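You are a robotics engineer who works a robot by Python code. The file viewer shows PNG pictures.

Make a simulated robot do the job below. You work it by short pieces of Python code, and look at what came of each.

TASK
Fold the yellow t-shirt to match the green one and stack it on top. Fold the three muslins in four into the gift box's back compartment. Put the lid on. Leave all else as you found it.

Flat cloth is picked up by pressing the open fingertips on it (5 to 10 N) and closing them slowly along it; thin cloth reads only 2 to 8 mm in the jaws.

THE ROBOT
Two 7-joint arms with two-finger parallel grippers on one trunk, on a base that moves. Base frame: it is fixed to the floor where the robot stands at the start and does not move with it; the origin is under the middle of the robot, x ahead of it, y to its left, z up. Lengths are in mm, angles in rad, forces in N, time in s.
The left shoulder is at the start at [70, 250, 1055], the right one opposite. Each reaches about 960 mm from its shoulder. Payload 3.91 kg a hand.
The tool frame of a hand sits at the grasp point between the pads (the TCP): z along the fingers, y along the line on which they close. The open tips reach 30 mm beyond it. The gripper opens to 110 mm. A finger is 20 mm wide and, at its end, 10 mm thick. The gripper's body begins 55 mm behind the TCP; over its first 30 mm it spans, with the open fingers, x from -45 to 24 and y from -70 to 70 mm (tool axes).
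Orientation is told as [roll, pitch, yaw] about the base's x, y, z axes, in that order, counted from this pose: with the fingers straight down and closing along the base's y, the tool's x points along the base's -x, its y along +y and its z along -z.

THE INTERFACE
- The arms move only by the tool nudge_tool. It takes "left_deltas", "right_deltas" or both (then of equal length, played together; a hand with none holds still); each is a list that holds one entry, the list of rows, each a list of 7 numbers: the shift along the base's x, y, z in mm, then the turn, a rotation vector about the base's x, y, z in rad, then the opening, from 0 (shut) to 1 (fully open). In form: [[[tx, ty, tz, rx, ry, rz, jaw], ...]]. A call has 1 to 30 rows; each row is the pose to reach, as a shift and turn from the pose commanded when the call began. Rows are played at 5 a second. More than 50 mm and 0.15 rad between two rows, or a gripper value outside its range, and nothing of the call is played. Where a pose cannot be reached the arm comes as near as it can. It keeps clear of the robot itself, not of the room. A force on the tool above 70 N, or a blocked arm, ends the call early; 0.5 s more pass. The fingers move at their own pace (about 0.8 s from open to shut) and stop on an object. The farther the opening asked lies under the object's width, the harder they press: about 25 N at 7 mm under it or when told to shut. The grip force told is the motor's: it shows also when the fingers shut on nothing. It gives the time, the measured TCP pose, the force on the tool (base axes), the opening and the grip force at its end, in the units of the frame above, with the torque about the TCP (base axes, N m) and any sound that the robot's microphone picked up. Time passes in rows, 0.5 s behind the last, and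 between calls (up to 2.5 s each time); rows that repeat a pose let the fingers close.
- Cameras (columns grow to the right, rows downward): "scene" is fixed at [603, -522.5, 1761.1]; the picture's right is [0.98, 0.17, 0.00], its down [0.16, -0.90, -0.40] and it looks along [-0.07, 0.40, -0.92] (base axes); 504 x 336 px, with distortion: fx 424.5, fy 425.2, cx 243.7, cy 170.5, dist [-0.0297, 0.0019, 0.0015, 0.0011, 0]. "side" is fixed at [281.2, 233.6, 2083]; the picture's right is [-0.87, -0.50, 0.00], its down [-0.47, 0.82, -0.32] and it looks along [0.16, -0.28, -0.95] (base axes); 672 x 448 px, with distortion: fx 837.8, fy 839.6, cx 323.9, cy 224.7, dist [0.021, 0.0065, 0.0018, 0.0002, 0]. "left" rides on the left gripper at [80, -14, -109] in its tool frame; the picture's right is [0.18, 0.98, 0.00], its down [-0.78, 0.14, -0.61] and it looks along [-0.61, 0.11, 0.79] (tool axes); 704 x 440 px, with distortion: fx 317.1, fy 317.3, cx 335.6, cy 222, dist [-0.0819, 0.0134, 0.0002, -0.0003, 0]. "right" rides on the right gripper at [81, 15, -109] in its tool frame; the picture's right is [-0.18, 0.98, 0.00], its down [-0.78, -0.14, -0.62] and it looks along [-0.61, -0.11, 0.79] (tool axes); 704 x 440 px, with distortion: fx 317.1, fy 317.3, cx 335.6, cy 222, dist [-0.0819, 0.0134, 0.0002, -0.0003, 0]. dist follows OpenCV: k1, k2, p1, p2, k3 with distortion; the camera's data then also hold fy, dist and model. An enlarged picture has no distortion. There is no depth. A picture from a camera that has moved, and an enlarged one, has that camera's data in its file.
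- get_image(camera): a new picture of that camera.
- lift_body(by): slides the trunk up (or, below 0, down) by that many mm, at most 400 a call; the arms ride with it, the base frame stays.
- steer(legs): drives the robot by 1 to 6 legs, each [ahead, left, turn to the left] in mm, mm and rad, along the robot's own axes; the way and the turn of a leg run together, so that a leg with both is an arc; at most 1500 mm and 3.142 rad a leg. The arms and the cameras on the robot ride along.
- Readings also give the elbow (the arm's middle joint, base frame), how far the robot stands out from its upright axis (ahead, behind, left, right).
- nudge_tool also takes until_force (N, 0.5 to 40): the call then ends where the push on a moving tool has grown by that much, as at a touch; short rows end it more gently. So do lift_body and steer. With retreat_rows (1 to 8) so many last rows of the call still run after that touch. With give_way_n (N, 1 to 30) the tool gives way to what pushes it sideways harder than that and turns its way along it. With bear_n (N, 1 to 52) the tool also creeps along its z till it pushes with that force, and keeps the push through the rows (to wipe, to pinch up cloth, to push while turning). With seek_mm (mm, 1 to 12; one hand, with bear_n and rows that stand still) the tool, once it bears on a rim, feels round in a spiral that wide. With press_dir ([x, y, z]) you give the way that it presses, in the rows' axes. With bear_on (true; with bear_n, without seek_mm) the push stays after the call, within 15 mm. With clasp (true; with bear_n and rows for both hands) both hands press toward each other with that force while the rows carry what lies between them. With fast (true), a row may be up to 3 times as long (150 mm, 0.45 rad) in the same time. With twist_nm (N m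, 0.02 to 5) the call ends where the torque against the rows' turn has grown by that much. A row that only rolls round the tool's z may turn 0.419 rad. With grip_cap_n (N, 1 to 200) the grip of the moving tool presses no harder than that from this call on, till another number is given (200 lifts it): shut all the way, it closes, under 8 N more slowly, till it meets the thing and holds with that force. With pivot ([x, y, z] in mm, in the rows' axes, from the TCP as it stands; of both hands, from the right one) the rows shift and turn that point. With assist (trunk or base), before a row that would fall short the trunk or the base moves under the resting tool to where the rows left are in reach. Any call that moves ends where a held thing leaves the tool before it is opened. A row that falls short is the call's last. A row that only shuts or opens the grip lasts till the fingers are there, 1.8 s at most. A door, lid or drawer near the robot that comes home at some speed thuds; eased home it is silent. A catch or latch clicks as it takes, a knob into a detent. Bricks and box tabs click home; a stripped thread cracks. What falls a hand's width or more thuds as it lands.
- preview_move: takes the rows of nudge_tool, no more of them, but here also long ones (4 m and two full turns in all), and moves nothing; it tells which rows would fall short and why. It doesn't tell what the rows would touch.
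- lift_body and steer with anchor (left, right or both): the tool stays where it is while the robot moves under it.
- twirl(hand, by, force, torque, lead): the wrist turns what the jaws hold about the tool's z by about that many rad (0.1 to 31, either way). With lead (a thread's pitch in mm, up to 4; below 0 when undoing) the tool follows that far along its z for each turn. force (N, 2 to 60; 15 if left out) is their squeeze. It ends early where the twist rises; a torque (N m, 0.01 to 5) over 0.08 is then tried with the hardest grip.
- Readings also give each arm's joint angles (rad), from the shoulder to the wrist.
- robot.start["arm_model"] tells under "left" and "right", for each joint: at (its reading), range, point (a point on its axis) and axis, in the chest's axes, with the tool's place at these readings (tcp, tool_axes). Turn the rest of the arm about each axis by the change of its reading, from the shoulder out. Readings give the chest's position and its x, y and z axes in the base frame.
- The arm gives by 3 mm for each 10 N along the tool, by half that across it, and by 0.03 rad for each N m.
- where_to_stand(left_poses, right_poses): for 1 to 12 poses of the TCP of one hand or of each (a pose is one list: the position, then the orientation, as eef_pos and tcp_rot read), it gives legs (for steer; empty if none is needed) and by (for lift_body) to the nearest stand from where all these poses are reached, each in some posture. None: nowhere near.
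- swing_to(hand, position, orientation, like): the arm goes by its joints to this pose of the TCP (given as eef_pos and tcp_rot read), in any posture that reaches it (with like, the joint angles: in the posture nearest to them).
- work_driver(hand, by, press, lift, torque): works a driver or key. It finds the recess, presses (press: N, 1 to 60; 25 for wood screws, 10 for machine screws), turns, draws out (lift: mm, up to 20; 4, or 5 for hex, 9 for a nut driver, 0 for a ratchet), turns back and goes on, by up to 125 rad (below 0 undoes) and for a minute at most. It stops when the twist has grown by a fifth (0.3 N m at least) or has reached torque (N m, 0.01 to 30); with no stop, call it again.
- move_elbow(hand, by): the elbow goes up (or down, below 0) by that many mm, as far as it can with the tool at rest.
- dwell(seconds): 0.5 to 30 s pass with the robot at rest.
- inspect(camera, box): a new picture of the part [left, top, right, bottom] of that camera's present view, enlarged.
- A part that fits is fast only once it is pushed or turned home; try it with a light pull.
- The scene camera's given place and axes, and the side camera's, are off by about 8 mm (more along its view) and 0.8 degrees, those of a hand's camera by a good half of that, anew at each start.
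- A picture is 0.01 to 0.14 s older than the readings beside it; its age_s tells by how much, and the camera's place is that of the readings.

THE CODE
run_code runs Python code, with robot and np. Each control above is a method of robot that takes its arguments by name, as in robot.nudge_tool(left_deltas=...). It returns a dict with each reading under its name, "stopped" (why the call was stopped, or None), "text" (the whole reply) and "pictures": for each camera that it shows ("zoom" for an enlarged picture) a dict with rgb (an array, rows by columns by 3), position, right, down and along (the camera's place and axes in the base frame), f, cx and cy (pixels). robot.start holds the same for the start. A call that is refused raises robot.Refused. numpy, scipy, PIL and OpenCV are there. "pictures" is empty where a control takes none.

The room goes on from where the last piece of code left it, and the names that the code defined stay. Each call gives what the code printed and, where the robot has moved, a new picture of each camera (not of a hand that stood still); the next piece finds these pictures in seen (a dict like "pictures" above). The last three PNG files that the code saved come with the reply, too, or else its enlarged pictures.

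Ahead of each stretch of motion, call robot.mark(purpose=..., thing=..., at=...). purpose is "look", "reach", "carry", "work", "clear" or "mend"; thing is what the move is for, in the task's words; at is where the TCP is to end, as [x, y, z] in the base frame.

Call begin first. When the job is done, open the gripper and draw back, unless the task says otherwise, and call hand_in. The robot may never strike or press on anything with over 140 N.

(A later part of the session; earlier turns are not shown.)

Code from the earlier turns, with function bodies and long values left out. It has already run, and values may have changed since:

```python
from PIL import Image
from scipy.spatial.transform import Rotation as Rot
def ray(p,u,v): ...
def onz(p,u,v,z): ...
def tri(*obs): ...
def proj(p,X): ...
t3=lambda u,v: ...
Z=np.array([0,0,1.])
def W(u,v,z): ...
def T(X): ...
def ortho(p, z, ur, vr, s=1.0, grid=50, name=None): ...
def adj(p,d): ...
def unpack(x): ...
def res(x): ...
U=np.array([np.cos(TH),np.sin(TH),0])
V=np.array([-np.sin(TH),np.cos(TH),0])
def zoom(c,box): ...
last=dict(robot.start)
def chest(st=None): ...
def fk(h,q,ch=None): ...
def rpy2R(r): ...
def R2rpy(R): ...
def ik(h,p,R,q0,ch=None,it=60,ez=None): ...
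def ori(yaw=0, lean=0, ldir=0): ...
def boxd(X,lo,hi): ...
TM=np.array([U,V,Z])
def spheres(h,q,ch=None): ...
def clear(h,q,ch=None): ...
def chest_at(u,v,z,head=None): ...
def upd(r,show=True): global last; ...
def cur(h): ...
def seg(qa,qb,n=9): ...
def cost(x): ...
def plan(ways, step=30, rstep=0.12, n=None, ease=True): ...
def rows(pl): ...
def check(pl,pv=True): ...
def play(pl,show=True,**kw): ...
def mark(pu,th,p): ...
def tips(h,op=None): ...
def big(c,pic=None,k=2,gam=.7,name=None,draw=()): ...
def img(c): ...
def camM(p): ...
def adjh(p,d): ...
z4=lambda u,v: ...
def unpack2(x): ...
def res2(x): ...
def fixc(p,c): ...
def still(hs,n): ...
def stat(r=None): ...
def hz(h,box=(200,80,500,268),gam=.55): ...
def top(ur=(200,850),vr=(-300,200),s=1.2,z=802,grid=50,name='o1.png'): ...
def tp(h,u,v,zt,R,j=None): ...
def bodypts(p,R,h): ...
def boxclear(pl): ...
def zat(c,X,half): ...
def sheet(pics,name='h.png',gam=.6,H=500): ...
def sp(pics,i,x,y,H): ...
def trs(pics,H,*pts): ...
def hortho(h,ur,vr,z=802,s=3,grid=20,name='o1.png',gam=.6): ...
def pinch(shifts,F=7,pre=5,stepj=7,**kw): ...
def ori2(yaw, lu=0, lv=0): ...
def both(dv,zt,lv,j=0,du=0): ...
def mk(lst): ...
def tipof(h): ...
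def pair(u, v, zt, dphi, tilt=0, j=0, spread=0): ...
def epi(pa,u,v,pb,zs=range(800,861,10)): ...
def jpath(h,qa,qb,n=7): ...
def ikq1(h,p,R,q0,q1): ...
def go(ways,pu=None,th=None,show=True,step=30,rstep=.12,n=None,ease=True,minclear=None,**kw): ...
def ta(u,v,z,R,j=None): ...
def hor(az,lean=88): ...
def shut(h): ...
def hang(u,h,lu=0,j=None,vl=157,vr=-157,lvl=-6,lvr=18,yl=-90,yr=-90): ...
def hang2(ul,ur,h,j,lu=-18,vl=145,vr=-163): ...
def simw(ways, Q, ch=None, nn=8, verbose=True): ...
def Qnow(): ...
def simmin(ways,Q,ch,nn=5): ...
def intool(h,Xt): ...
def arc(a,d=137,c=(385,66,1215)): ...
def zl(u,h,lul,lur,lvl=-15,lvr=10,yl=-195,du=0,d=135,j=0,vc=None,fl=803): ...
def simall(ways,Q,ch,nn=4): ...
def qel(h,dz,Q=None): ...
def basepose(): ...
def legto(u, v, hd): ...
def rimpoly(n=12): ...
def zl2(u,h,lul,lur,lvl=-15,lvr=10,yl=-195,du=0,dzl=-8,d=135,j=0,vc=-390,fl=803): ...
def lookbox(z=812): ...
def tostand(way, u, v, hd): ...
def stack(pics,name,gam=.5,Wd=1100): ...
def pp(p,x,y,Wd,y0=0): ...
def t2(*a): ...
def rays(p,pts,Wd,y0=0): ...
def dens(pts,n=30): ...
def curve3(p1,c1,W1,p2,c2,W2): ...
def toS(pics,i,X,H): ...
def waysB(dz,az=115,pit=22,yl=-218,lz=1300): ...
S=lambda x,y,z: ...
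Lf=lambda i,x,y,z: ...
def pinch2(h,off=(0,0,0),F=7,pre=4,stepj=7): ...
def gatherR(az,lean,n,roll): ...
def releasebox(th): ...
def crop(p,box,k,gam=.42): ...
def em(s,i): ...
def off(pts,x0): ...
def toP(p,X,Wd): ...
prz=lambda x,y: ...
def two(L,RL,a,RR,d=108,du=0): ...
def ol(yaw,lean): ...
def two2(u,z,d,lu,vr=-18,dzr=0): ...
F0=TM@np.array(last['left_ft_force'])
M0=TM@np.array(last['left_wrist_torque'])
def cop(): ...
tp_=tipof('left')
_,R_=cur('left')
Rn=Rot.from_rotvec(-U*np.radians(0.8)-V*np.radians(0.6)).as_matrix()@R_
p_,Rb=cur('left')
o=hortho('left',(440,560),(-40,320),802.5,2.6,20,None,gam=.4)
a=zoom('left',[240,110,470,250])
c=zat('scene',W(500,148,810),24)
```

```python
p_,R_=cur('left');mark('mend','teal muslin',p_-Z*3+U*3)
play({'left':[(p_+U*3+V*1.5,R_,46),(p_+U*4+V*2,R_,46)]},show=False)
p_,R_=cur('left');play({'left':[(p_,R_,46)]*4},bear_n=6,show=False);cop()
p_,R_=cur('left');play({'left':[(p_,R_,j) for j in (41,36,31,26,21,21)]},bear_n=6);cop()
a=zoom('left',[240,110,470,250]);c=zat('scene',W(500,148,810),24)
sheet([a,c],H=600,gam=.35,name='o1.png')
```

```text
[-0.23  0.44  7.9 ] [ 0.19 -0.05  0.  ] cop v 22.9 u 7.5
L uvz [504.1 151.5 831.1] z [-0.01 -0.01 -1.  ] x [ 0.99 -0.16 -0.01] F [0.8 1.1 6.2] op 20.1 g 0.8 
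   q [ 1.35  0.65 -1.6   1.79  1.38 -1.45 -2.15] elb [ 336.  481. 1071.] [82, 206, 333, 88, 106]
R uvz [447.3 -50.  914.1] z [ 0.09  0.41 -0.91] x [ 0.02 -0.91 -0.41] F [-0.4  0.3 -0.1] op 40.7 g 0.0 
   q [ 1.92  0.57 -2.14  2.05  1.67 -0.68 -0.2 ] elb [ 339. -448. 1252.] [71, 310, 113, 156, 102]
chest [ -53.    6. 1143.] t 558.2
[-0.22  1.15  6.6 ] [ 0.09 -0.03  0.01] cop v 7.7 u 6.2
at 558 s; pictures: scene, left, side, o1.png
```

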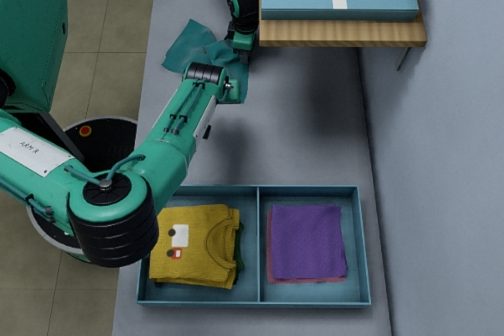

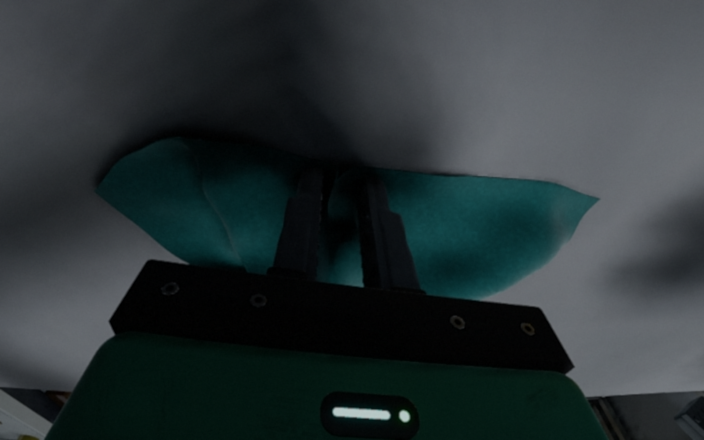

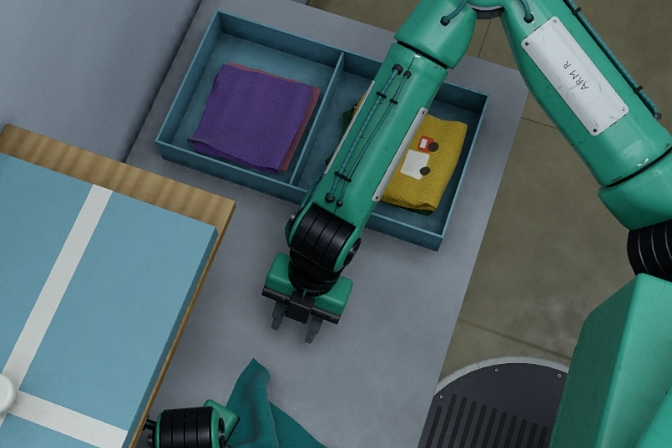

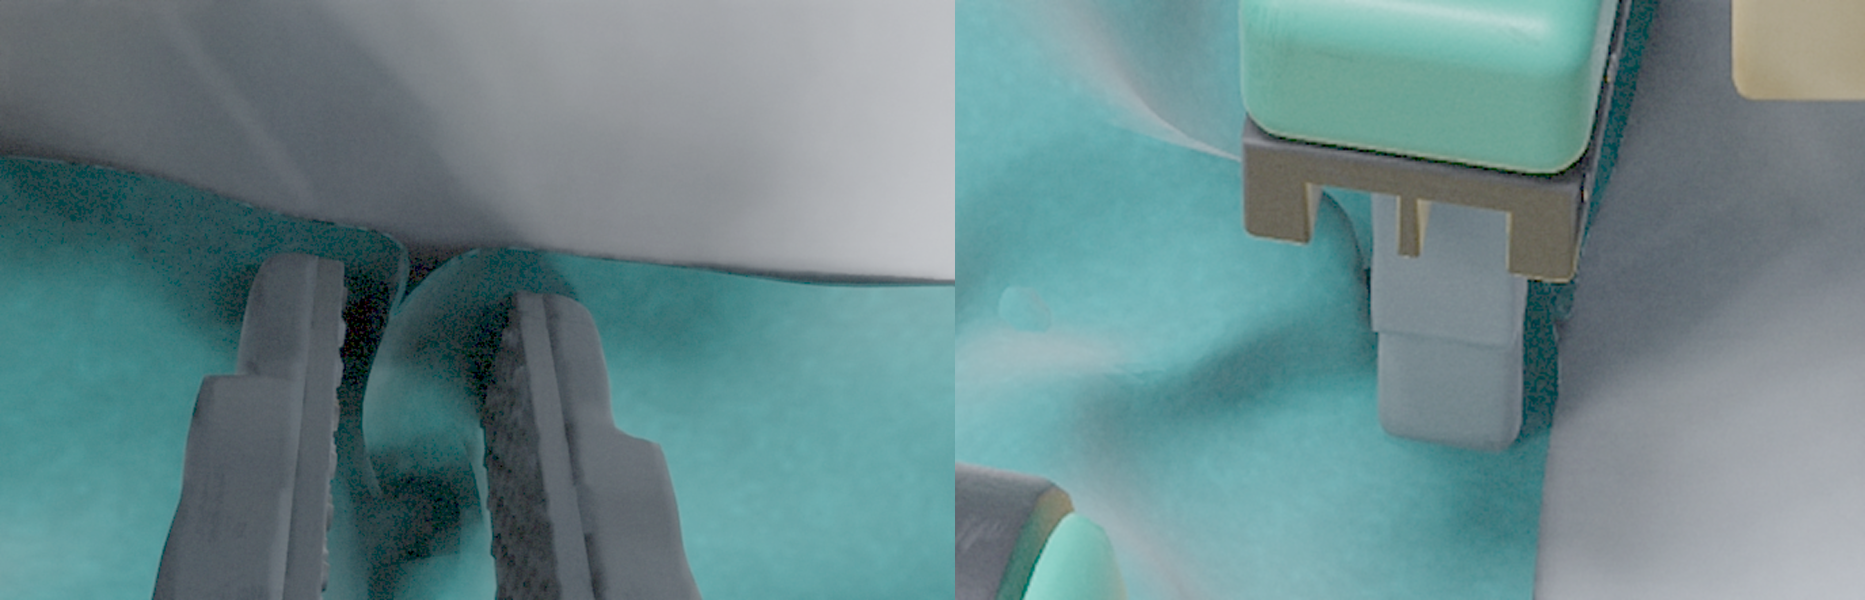

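```python
p_,R_=cur('left');mark('work','teal muslin',p_)
play({'left':[(p_,R_,j) for j in (17,14,0,0,0)]},bear_n=6,show=False);print(last['left_opening'],last['left_gripper_force'])
o=hortho('left',(440,560),(-40,320),802.5,2.6,20,None,gam=.4)
p_,R_=cur('left');play({'left':[(p_+Z*2,R_,0),(p_+Z*4,R_,0),(p_+Z*8,R_,0),(p_+Z*15-U*5,R_,0)]})
a=zoom('left',[260,120,450,240]);c=zat('scene',W(500,148,815),24)
sheet([a,c],H=600,gam=.35,name='o1.png');Image.fromarray(o).save('o2.png')
```

```text
4.9 3.6
L uvz [497.6 151.6 843.8] z [-0.01 -0.02 -1.  ] x [ 0.99 -0.16 -0.  ] F [ 1.  -0.2 -1.1] op 2.3 g 25.1 
   q [ 1.36  0.67 -1.58  1.82  1.39 -1.46 -2.13] elb [ 334.  486. 1076.] [71, 213, 335, 100, 95]
R uvz [447.4 -50.  914.2] z [ 0.09  0.41 -0.91] x [ 0.02 -0.91 -0.41] F [-0.2  0.3  0.3] op 40.7 g 0.1 
   q [ 1.92  0.57 -2.14  2.05  1.67 -0.68 -0.2 ] elb [ 339. -448. 1252.] [71, 310, 113, 156, 102]
chest [ -53.    6. 1143.] t 565.8
at 566 s; pictures: scene, left, side, o1.png, o2.png
```

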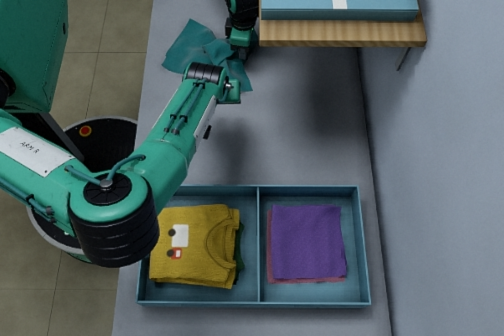

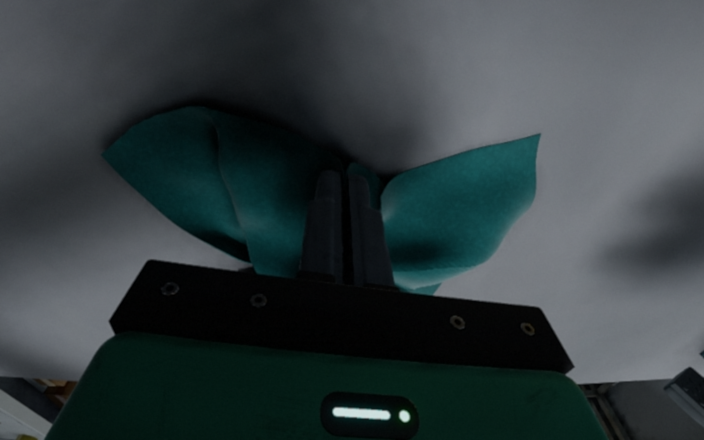

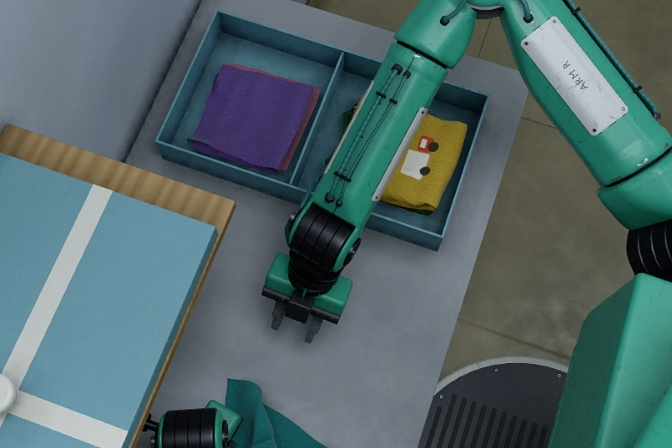

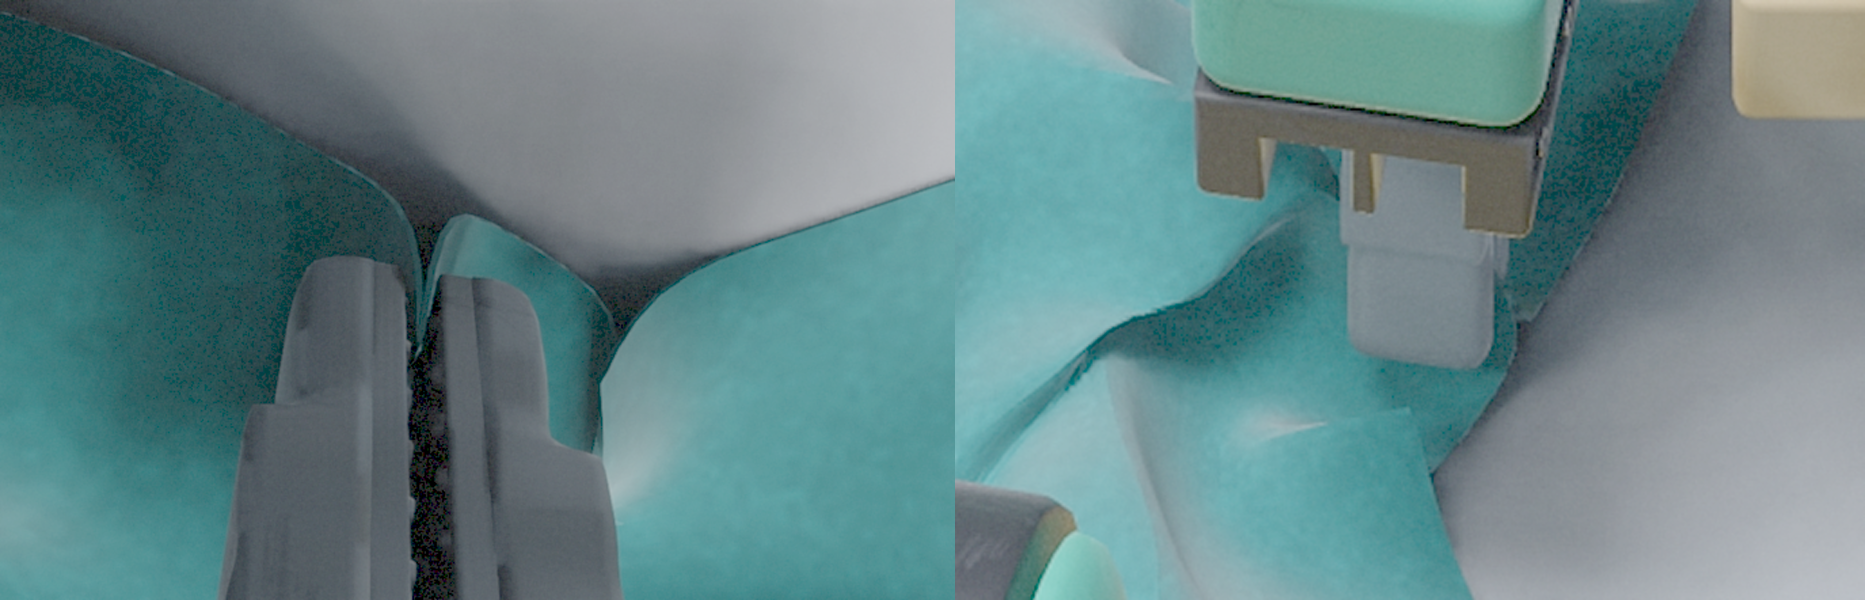

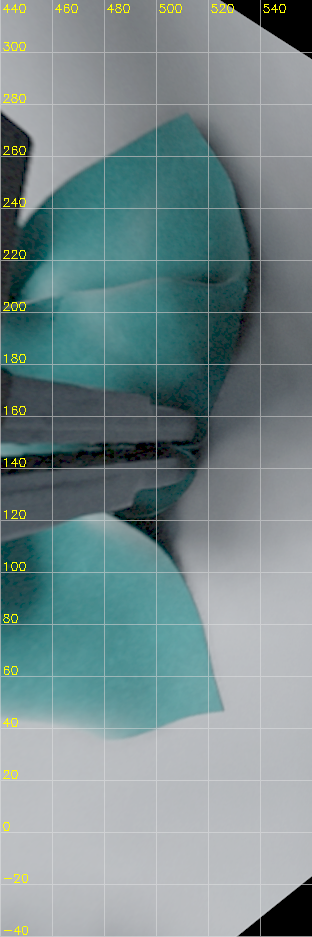

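```python
ways={'left':[ta(455,140,862,ori2(-190,7,0),0),ta(400,115,960,ori2(-200,12,-4),0),ta(382,75,1090,ori2(-218,8,-10),0),ta(385,40,1212,ori2(-238,6,-16),0)],
'right':[ta(420,-62,915,ori2(90,8,34),42),ta(405,-98,970,ori(88,50,84),44),ta(398,-120,1035,ori(88,60,88),50),ta(395,-135,1085,ori(90,67,90),56)]}
pl=plan(ways,step=26);t=check(pl);boxclear(pl)
if 'every' in t: mark('carry','teal muslin',pl['left'][-1][0]);play(pl)
ps=zat('scene',W(388,10,1120),55);pr=zoom('right',[230,0,490,260]);pl_=zoom('left',[230,20,450,200])
stack([ps],'o1.png',gam=.5,Wd=1400);stack([pr],'o2.png',gam=.5,Wd=1500);stack([pl_],'o3.png',gam=.5,Wd=1200)
```

```text
chk left 20 rows {'shelf': 55, 'wall': 220, 'box': 331, 'table': 104, 'lid': 62} err 0.0 q [ 1.86  0.5  -1.1   1.93  1.95 -1.74 -2.58]
 chk right 20 rows {'shelf': 76, 'wall': 313, 'box': 94, 'table': 157, 'lid': 109} err 0.0 q [ 1.76  1.25 -1.7   2.18  2.6  -0.76 -1.09]
 arms apart 140
 pv: every row is in reach
 body left box 326.0 table 104.4
 body right box 97.1 table 150.4
L uvz [ 383.1   46.9 1241. ] z [ 0.1  -0.27 -0.96] x [ 0.52 -0.81  0.28] F [ 0.8  0.3 -1. ] op 2.3 g 24.8 
   q [ 1.86  0.49 -1.1   1.93  1.96 -1.75 -2.58] elb [ 357.  429. 1255.] [118, 372, 511, 320, 109]
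R uvz [ 395.2 -162.4 1096.2] z [ 0.    0.92 -0.39] x [-0.   -0.39 -0.92] F [-1.2  0.4 -0.2] op 55.9 g 0.2 
   q [ 1.76  1.26 -1.7   2.19  2.59 -0.75 -1.07] elb [ 152. -619. 1167.] [120, 356, 168, 239, 163]
chest [ -53.    4. 1142.] t 571.1
at 571 s; pictures: scene, right, left, side, o1.png, o2.png, o3.png
```

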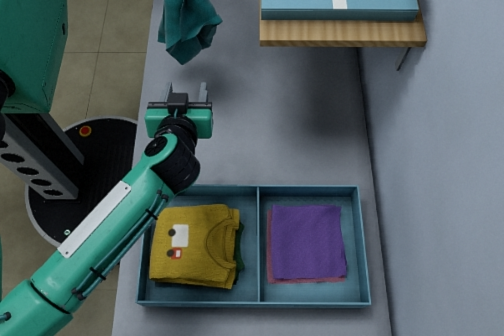

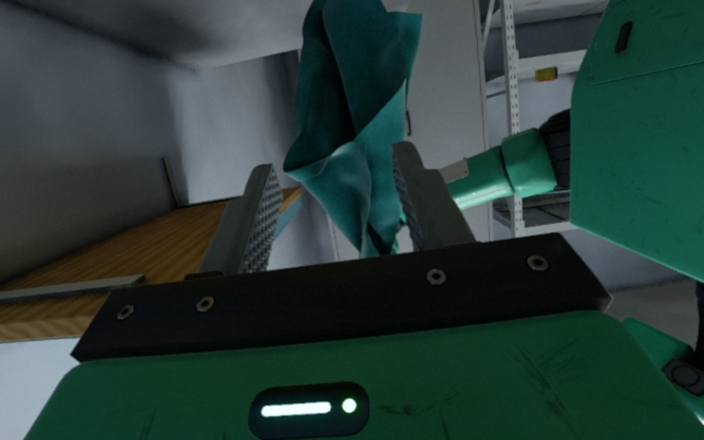

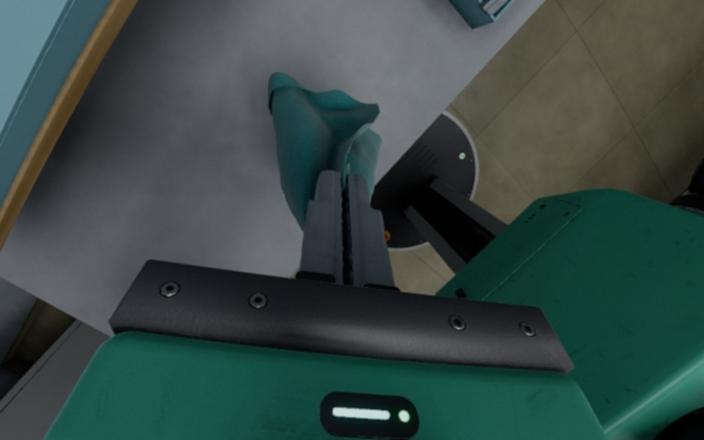

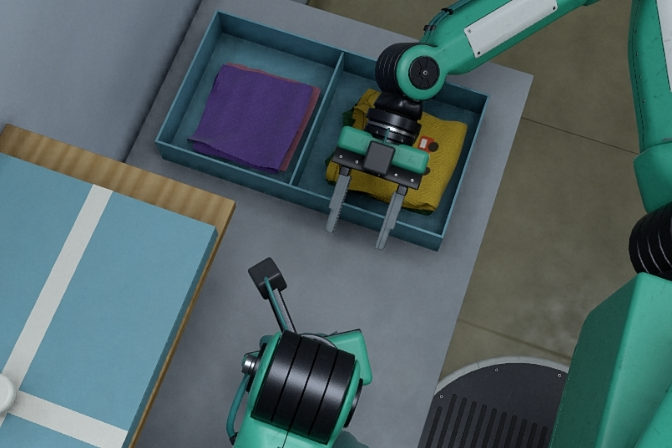

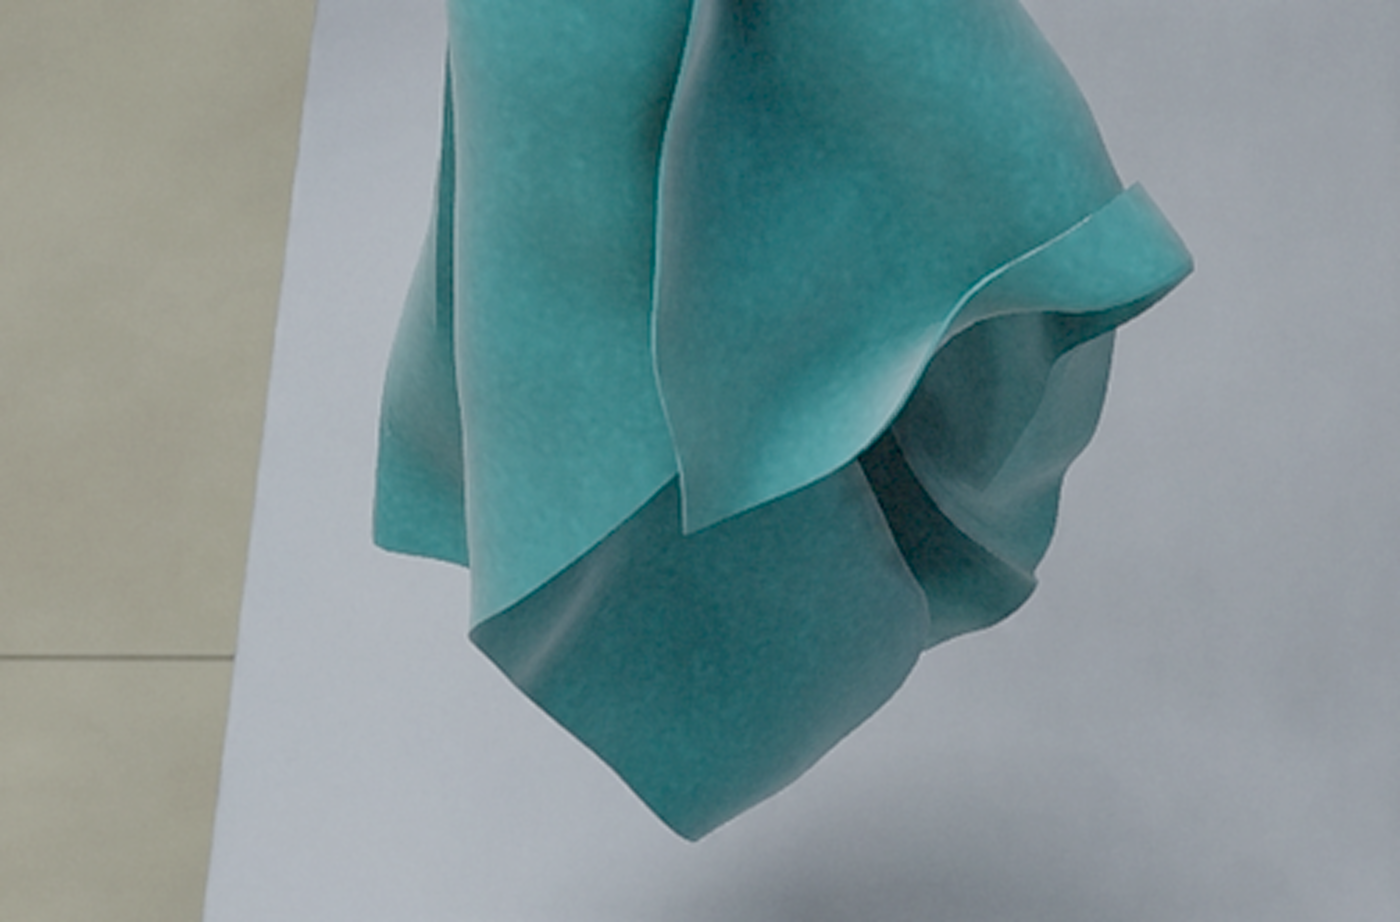

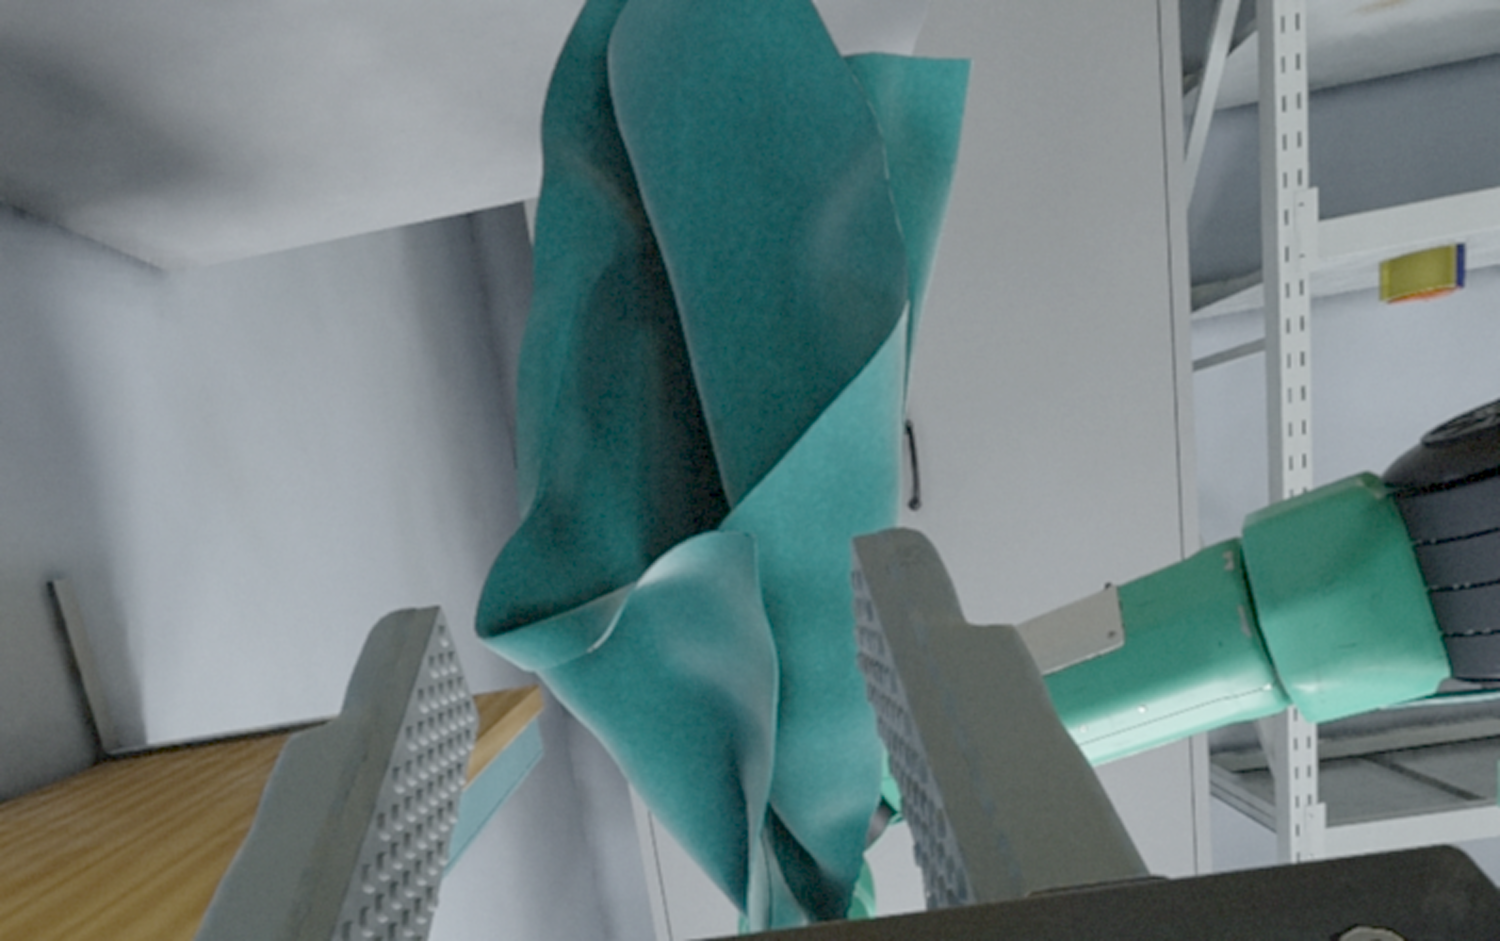

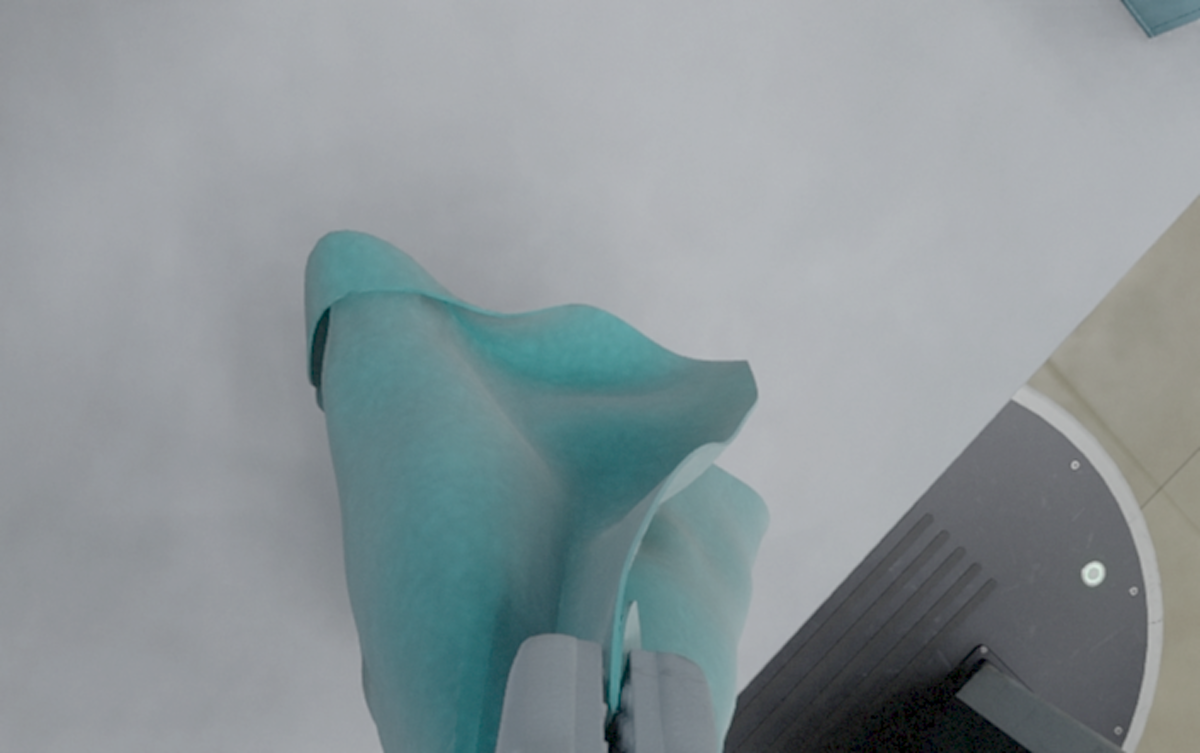

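```python
Lt=T(tipof('left'))
def show(n,*a):
    X,e=t2(*a);print(n,X,e,round(np.linalg.norm(X-Lt),1));return X
c1=show('c1',pp(ps,686,533,1400),pp(pr,752,533,1500),pp(pl_,747,361,1200))
B=show('bend2',pp(ps,470,635,1400),pp(pr,907,305,1500))
show('cuff',pp(ps,1193,268,1400),pp(pr,476,630,1500))
print('side2',[(X.round().astype(int).tolist(),round(e,1),round(np.linalg.norm(X-Lt))) for X,e in curve3(ps,[(500,615),(560,572),(620,525),(678,477)],1400,pr,[(907,305),(860,372),(790,450),(720,527)],1500)])
print('side2b',[(X.round().astype(int).tolist(),round(e,1),round(np.linalg.norm(X-Lt))) for X,e in curve3(pr,[(860,372),(790,450),(722,525)],1500,ps,[(470,635),(560,572),(678,477),(800,380)],1400)])
print('edge1',[(X.round().astype(int).tolist(),round(e,1),round(np.linalg.norm(X-Lt))) for X,e in curve3(ps,[(686,533),(680,470),(660,400),(653,320),(660,180),(675,80),(693,0)],1400,pl_,[(747,361),(757,395),(745,420),(722,445),(690,455),(655,495),(630,560),(615,640)],1200)])
print('side1',[(X.round().astype(int).tolist(),round(e,1),round(np.linalg.norm(X-Lt))) for X,e in curve3(ps,[(686,533),(770,500),(850,462),(900,400),(945,325),(1000,270),(1090,215),(1138,183)],1400,pr,[(752,533),(715,532),(670,552),(635,585),(610,635),(580,658),(535,670)],1500)])
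b=zoom('right',[335,190,425,262]);d=zoom('left',[320,110,400,180]);sheet([b,d],H=600,gam=.4,name='o1.png')
```

```text
c1 [ 377.2  -23.1 1076.2] [2.8, 1.4, 4.1] 149.8
bend2 [ 335.5   -8.  1031.4] [0.0, 0.0] 193.5
cuff [ 460.8   20.1 1090.1] [2.1, 2.1] 144.4
side2 [([342, -9, 1038], np.float64(0.0), 186), ([354, -9, 1049], np.float64(0.0), 173), ([365, -6, 1058], np.float64(0.0), 162), ([376, -4, 1066], np.float64(0.1), 152)]
side2b [([348, -10, 1044], np.float64(0.1), 179), ([366, -6, 1059], np.float64(0.0), 161), ([385, -1, 1073], np.float64(0.0), 145)]
edge1 [([380, -23, 1075], np.float64(6.9), 151), ([381, -21, 1088], np.float64(5.1), 138), ([379, -19, 1102], np.float64(1.1), 125), ([380, -17, 1118], np.float64(0.1), 110), ([385, -14, 1144], np.float64(0.0), 86), ([389, -12, 1162], np.float64(0.0), 72), ([394, -10, 1175], np.float64(1.3), 61)]
side1 [([380, -24, 1076], np.float64(0.1), 150), ([393, -16, 1075], np.float64(0.1), 148), ([407, -15, 1083], np.float64(0.0), 142), ([416, -13, 1095], np.float64(0.0), 132), ([424, -2, 1099], np.float64(0.0), 126), ([432, 7, 1103], np.float64(0.0), 123), ([447, 18, 1103], np.float64(3.0), 126), ([454, 25, 1103], np.float64(9.1), 130)]
at 573 s; pictures: o1.png
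```

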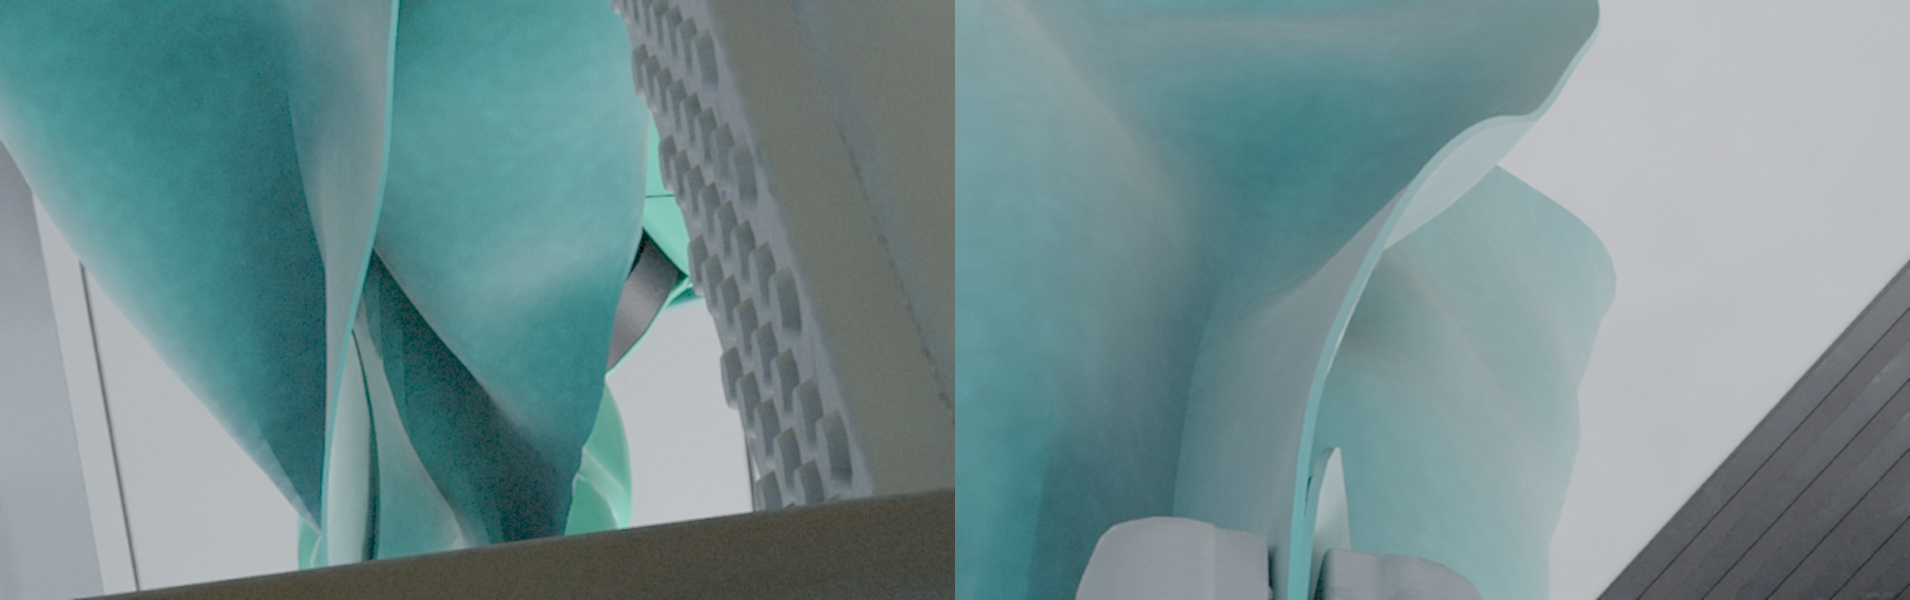

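```python
go({'left':[ta(384,30,1212,ori(-238,40,-88),0),ta(382,20,1212,ori(-238,64,-90),0)]},'work','teal muslin',step=14,rstep=.12)
ps=zat('scene',W(388,-10,1110),55);pr=zoom('right',[230,0,490,260]);sd=zat('side',W(390,-10,1130),90)
stack([ps],'o1.png',gam=.5,Wd=1400);stack([pr],'o2.png',gam=.5,Wd=1500);stack([sd],'o3.png',gam=.5,Wd=1000)
```

```text
chk left 8 rows {'shelf': 94, 'wall': 356, 'box': 496, 'table': 224, 'lid': 84} err 0.0 q [ 1.36  0.74 -0.8   2.14  1.96 -1.07 -2.73]
 arms apart 267
 pv: every row is in reach
L uvz [ 381.2   47.2 1224.6] z [-0.   -0.9  -0.44] x [ 0.53 -0.37  0.76] F [ 1.9 -0.5 -1.2] op 2.3 g 25.0 
   q [ 1.36  0.74 -0.8   2.15  1.95 -1.07 -2.72] elb [ 315.  514. 1094.] [99, 361, 497, 224, 89]
R uvz [ 395.3 -162.1 1096.2] z [ 0.    0.92 -0.39] x [-0.   -0.39 -0.92] F [-1.2  0.5 -0.1] op 55.9 g 0.2 
   q [ 1.76  1.26 -1.7   2.19  2.59 -0.75 -1.08] elb [ 152. -619. 1168.] [120, 356, 169, 240, 163]
chest [ -53.    5. 1144.] t 575.4
at 576 s; pictures: scene, left, side, o1.png, o2.png, o3.png
```

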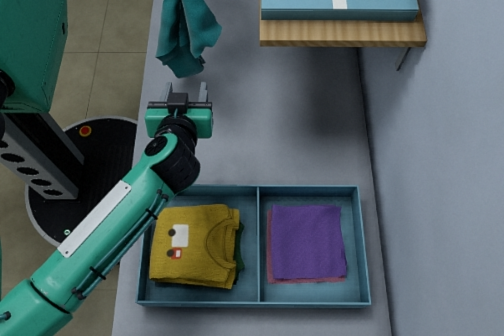

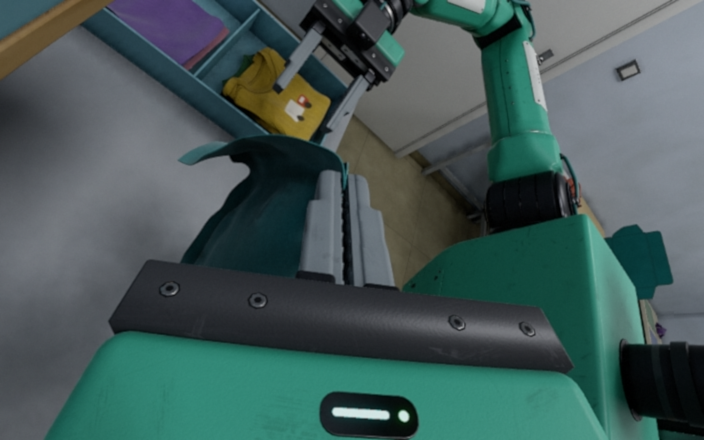

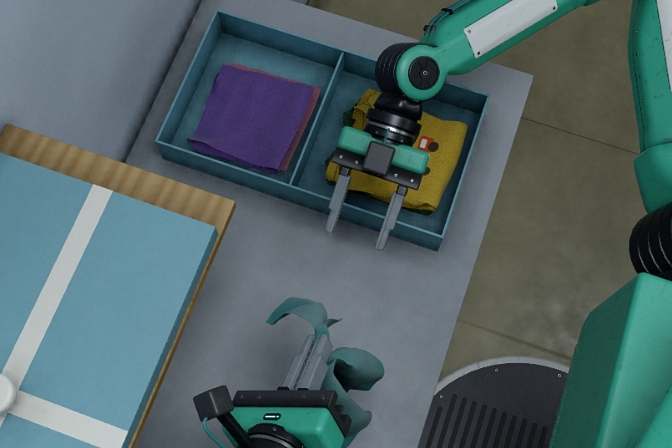

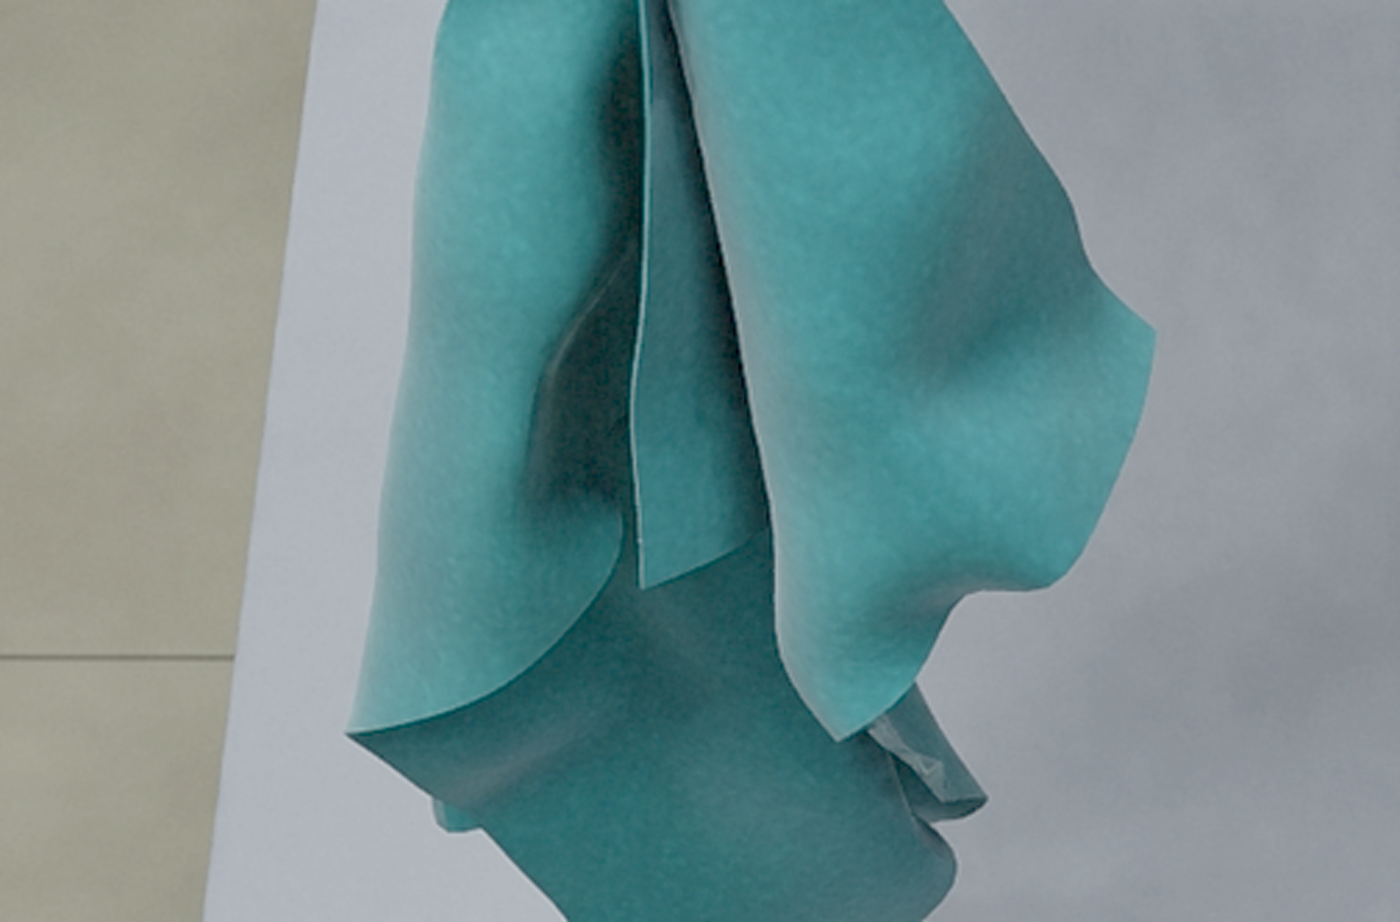

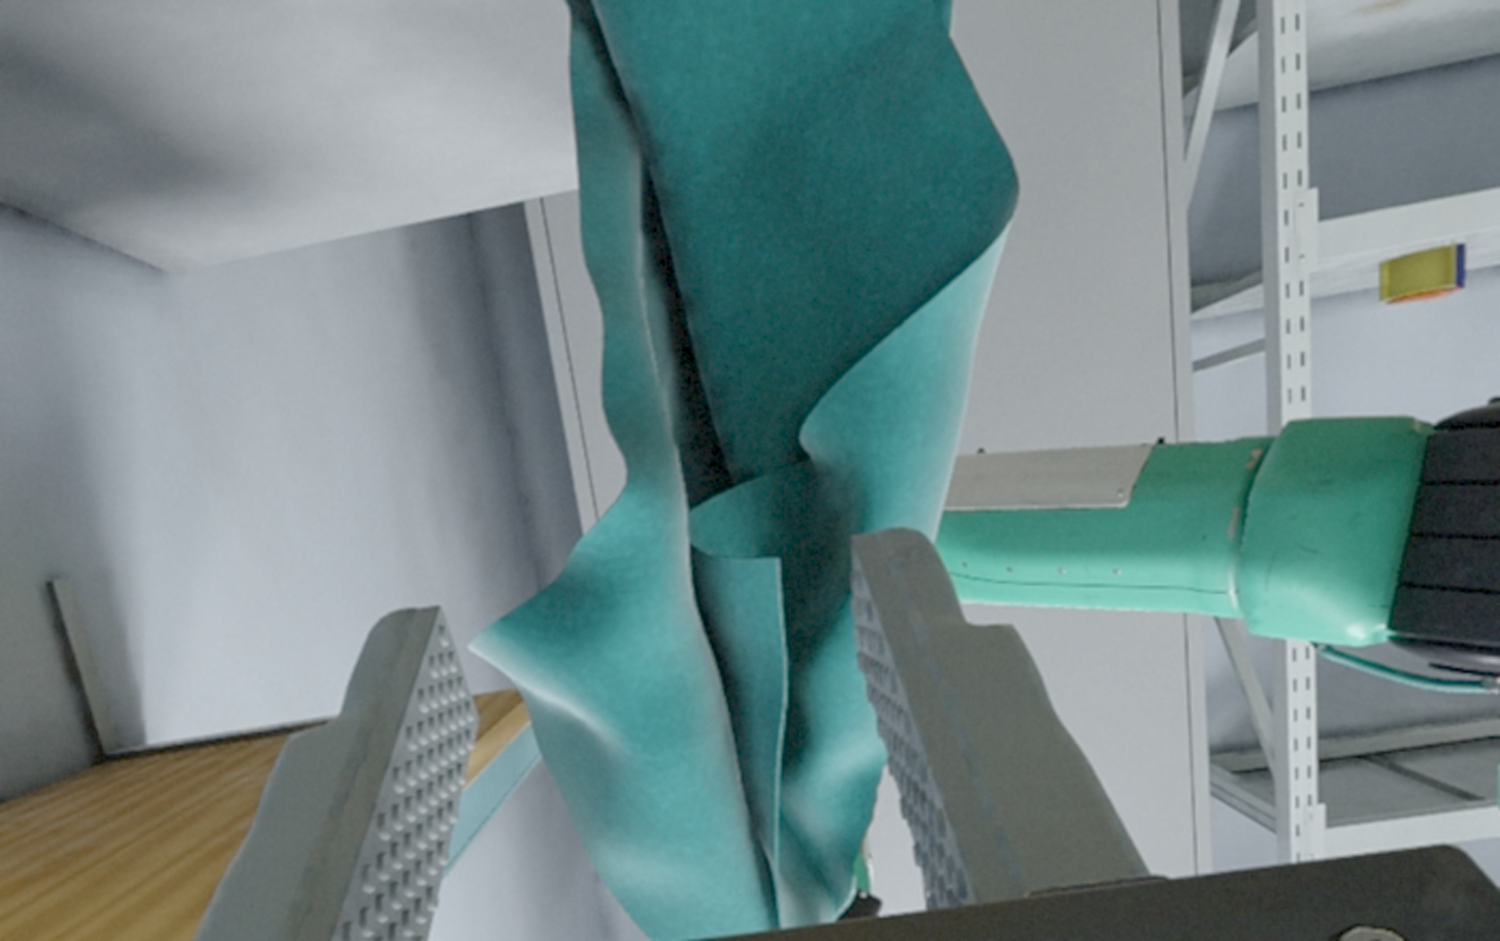

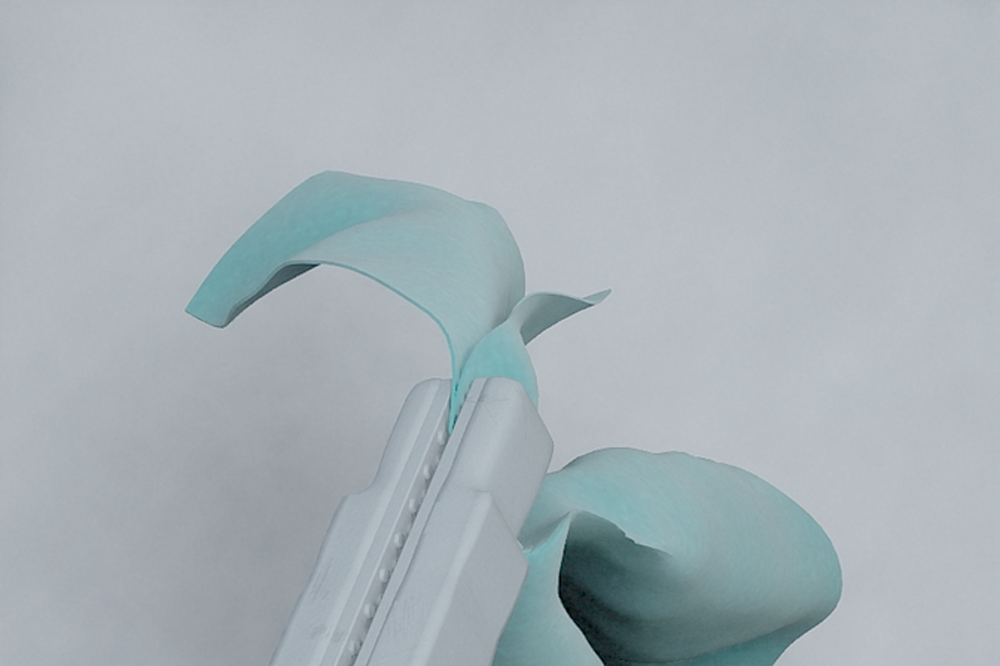

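```python
go({'left':[ta(384,26,1212,ori(-250,36,-90),0)]},'work','teal muslin',step=14,rstep=.09)
ps=zat('scene',W(388,-10,1110),55);pr=zoom('right',[230,0,490,260]);pl_=zoom('left',[230,20,450,200])
stack([ps],'o1.png',gam=.5,Wd=1400);stack([pr],'o2.png',gam=.5,Wd=1500);stack([pl_],'o3.png',gam=.5,Wd=1200)
```

```text
chk left 7 rows {'shelf': 96, 'wall': 357, 'box': 499, 'table': 230, 'lid': 85} err 0.0 q [ 1.65  0.59 -0.95  1.98  1.97 -1.51 -2.82]
 arms apart 288
 pv: every row is in reach
L uvz [ 384.2   43.8 1236.5] z [ 0.   -0.59 -0.81] x [ 0.34 -0.76  0.56] F [ 1.4 -0.3 -0.2] op 2.3 g 24.7 
   q [ 1.67  0.59 -0.95  1.99  1.98 -1.5  -2.82] elb [ 352.  466. 1188.] [106, 368, 525, 297, 106]
R uvz [ 395.1 -162.2 1096.4] z [ 0.    0.92 -0.39] x [-0.   -0.39 -0.92] F [-1.5  0.5  0.2] op 55.9 g 0.0 
   q [ 1.76  1.26 -1.7   2.19  2.59 -0.75 -1.08] elb [ 152. -619. 1168.] [120, 356, 169, 240, 163]
chest [ -53.    5. 1144.] t 578.7
at 579 s; pictures: scene, left, side, o1.png, o2.png, o3.png
```

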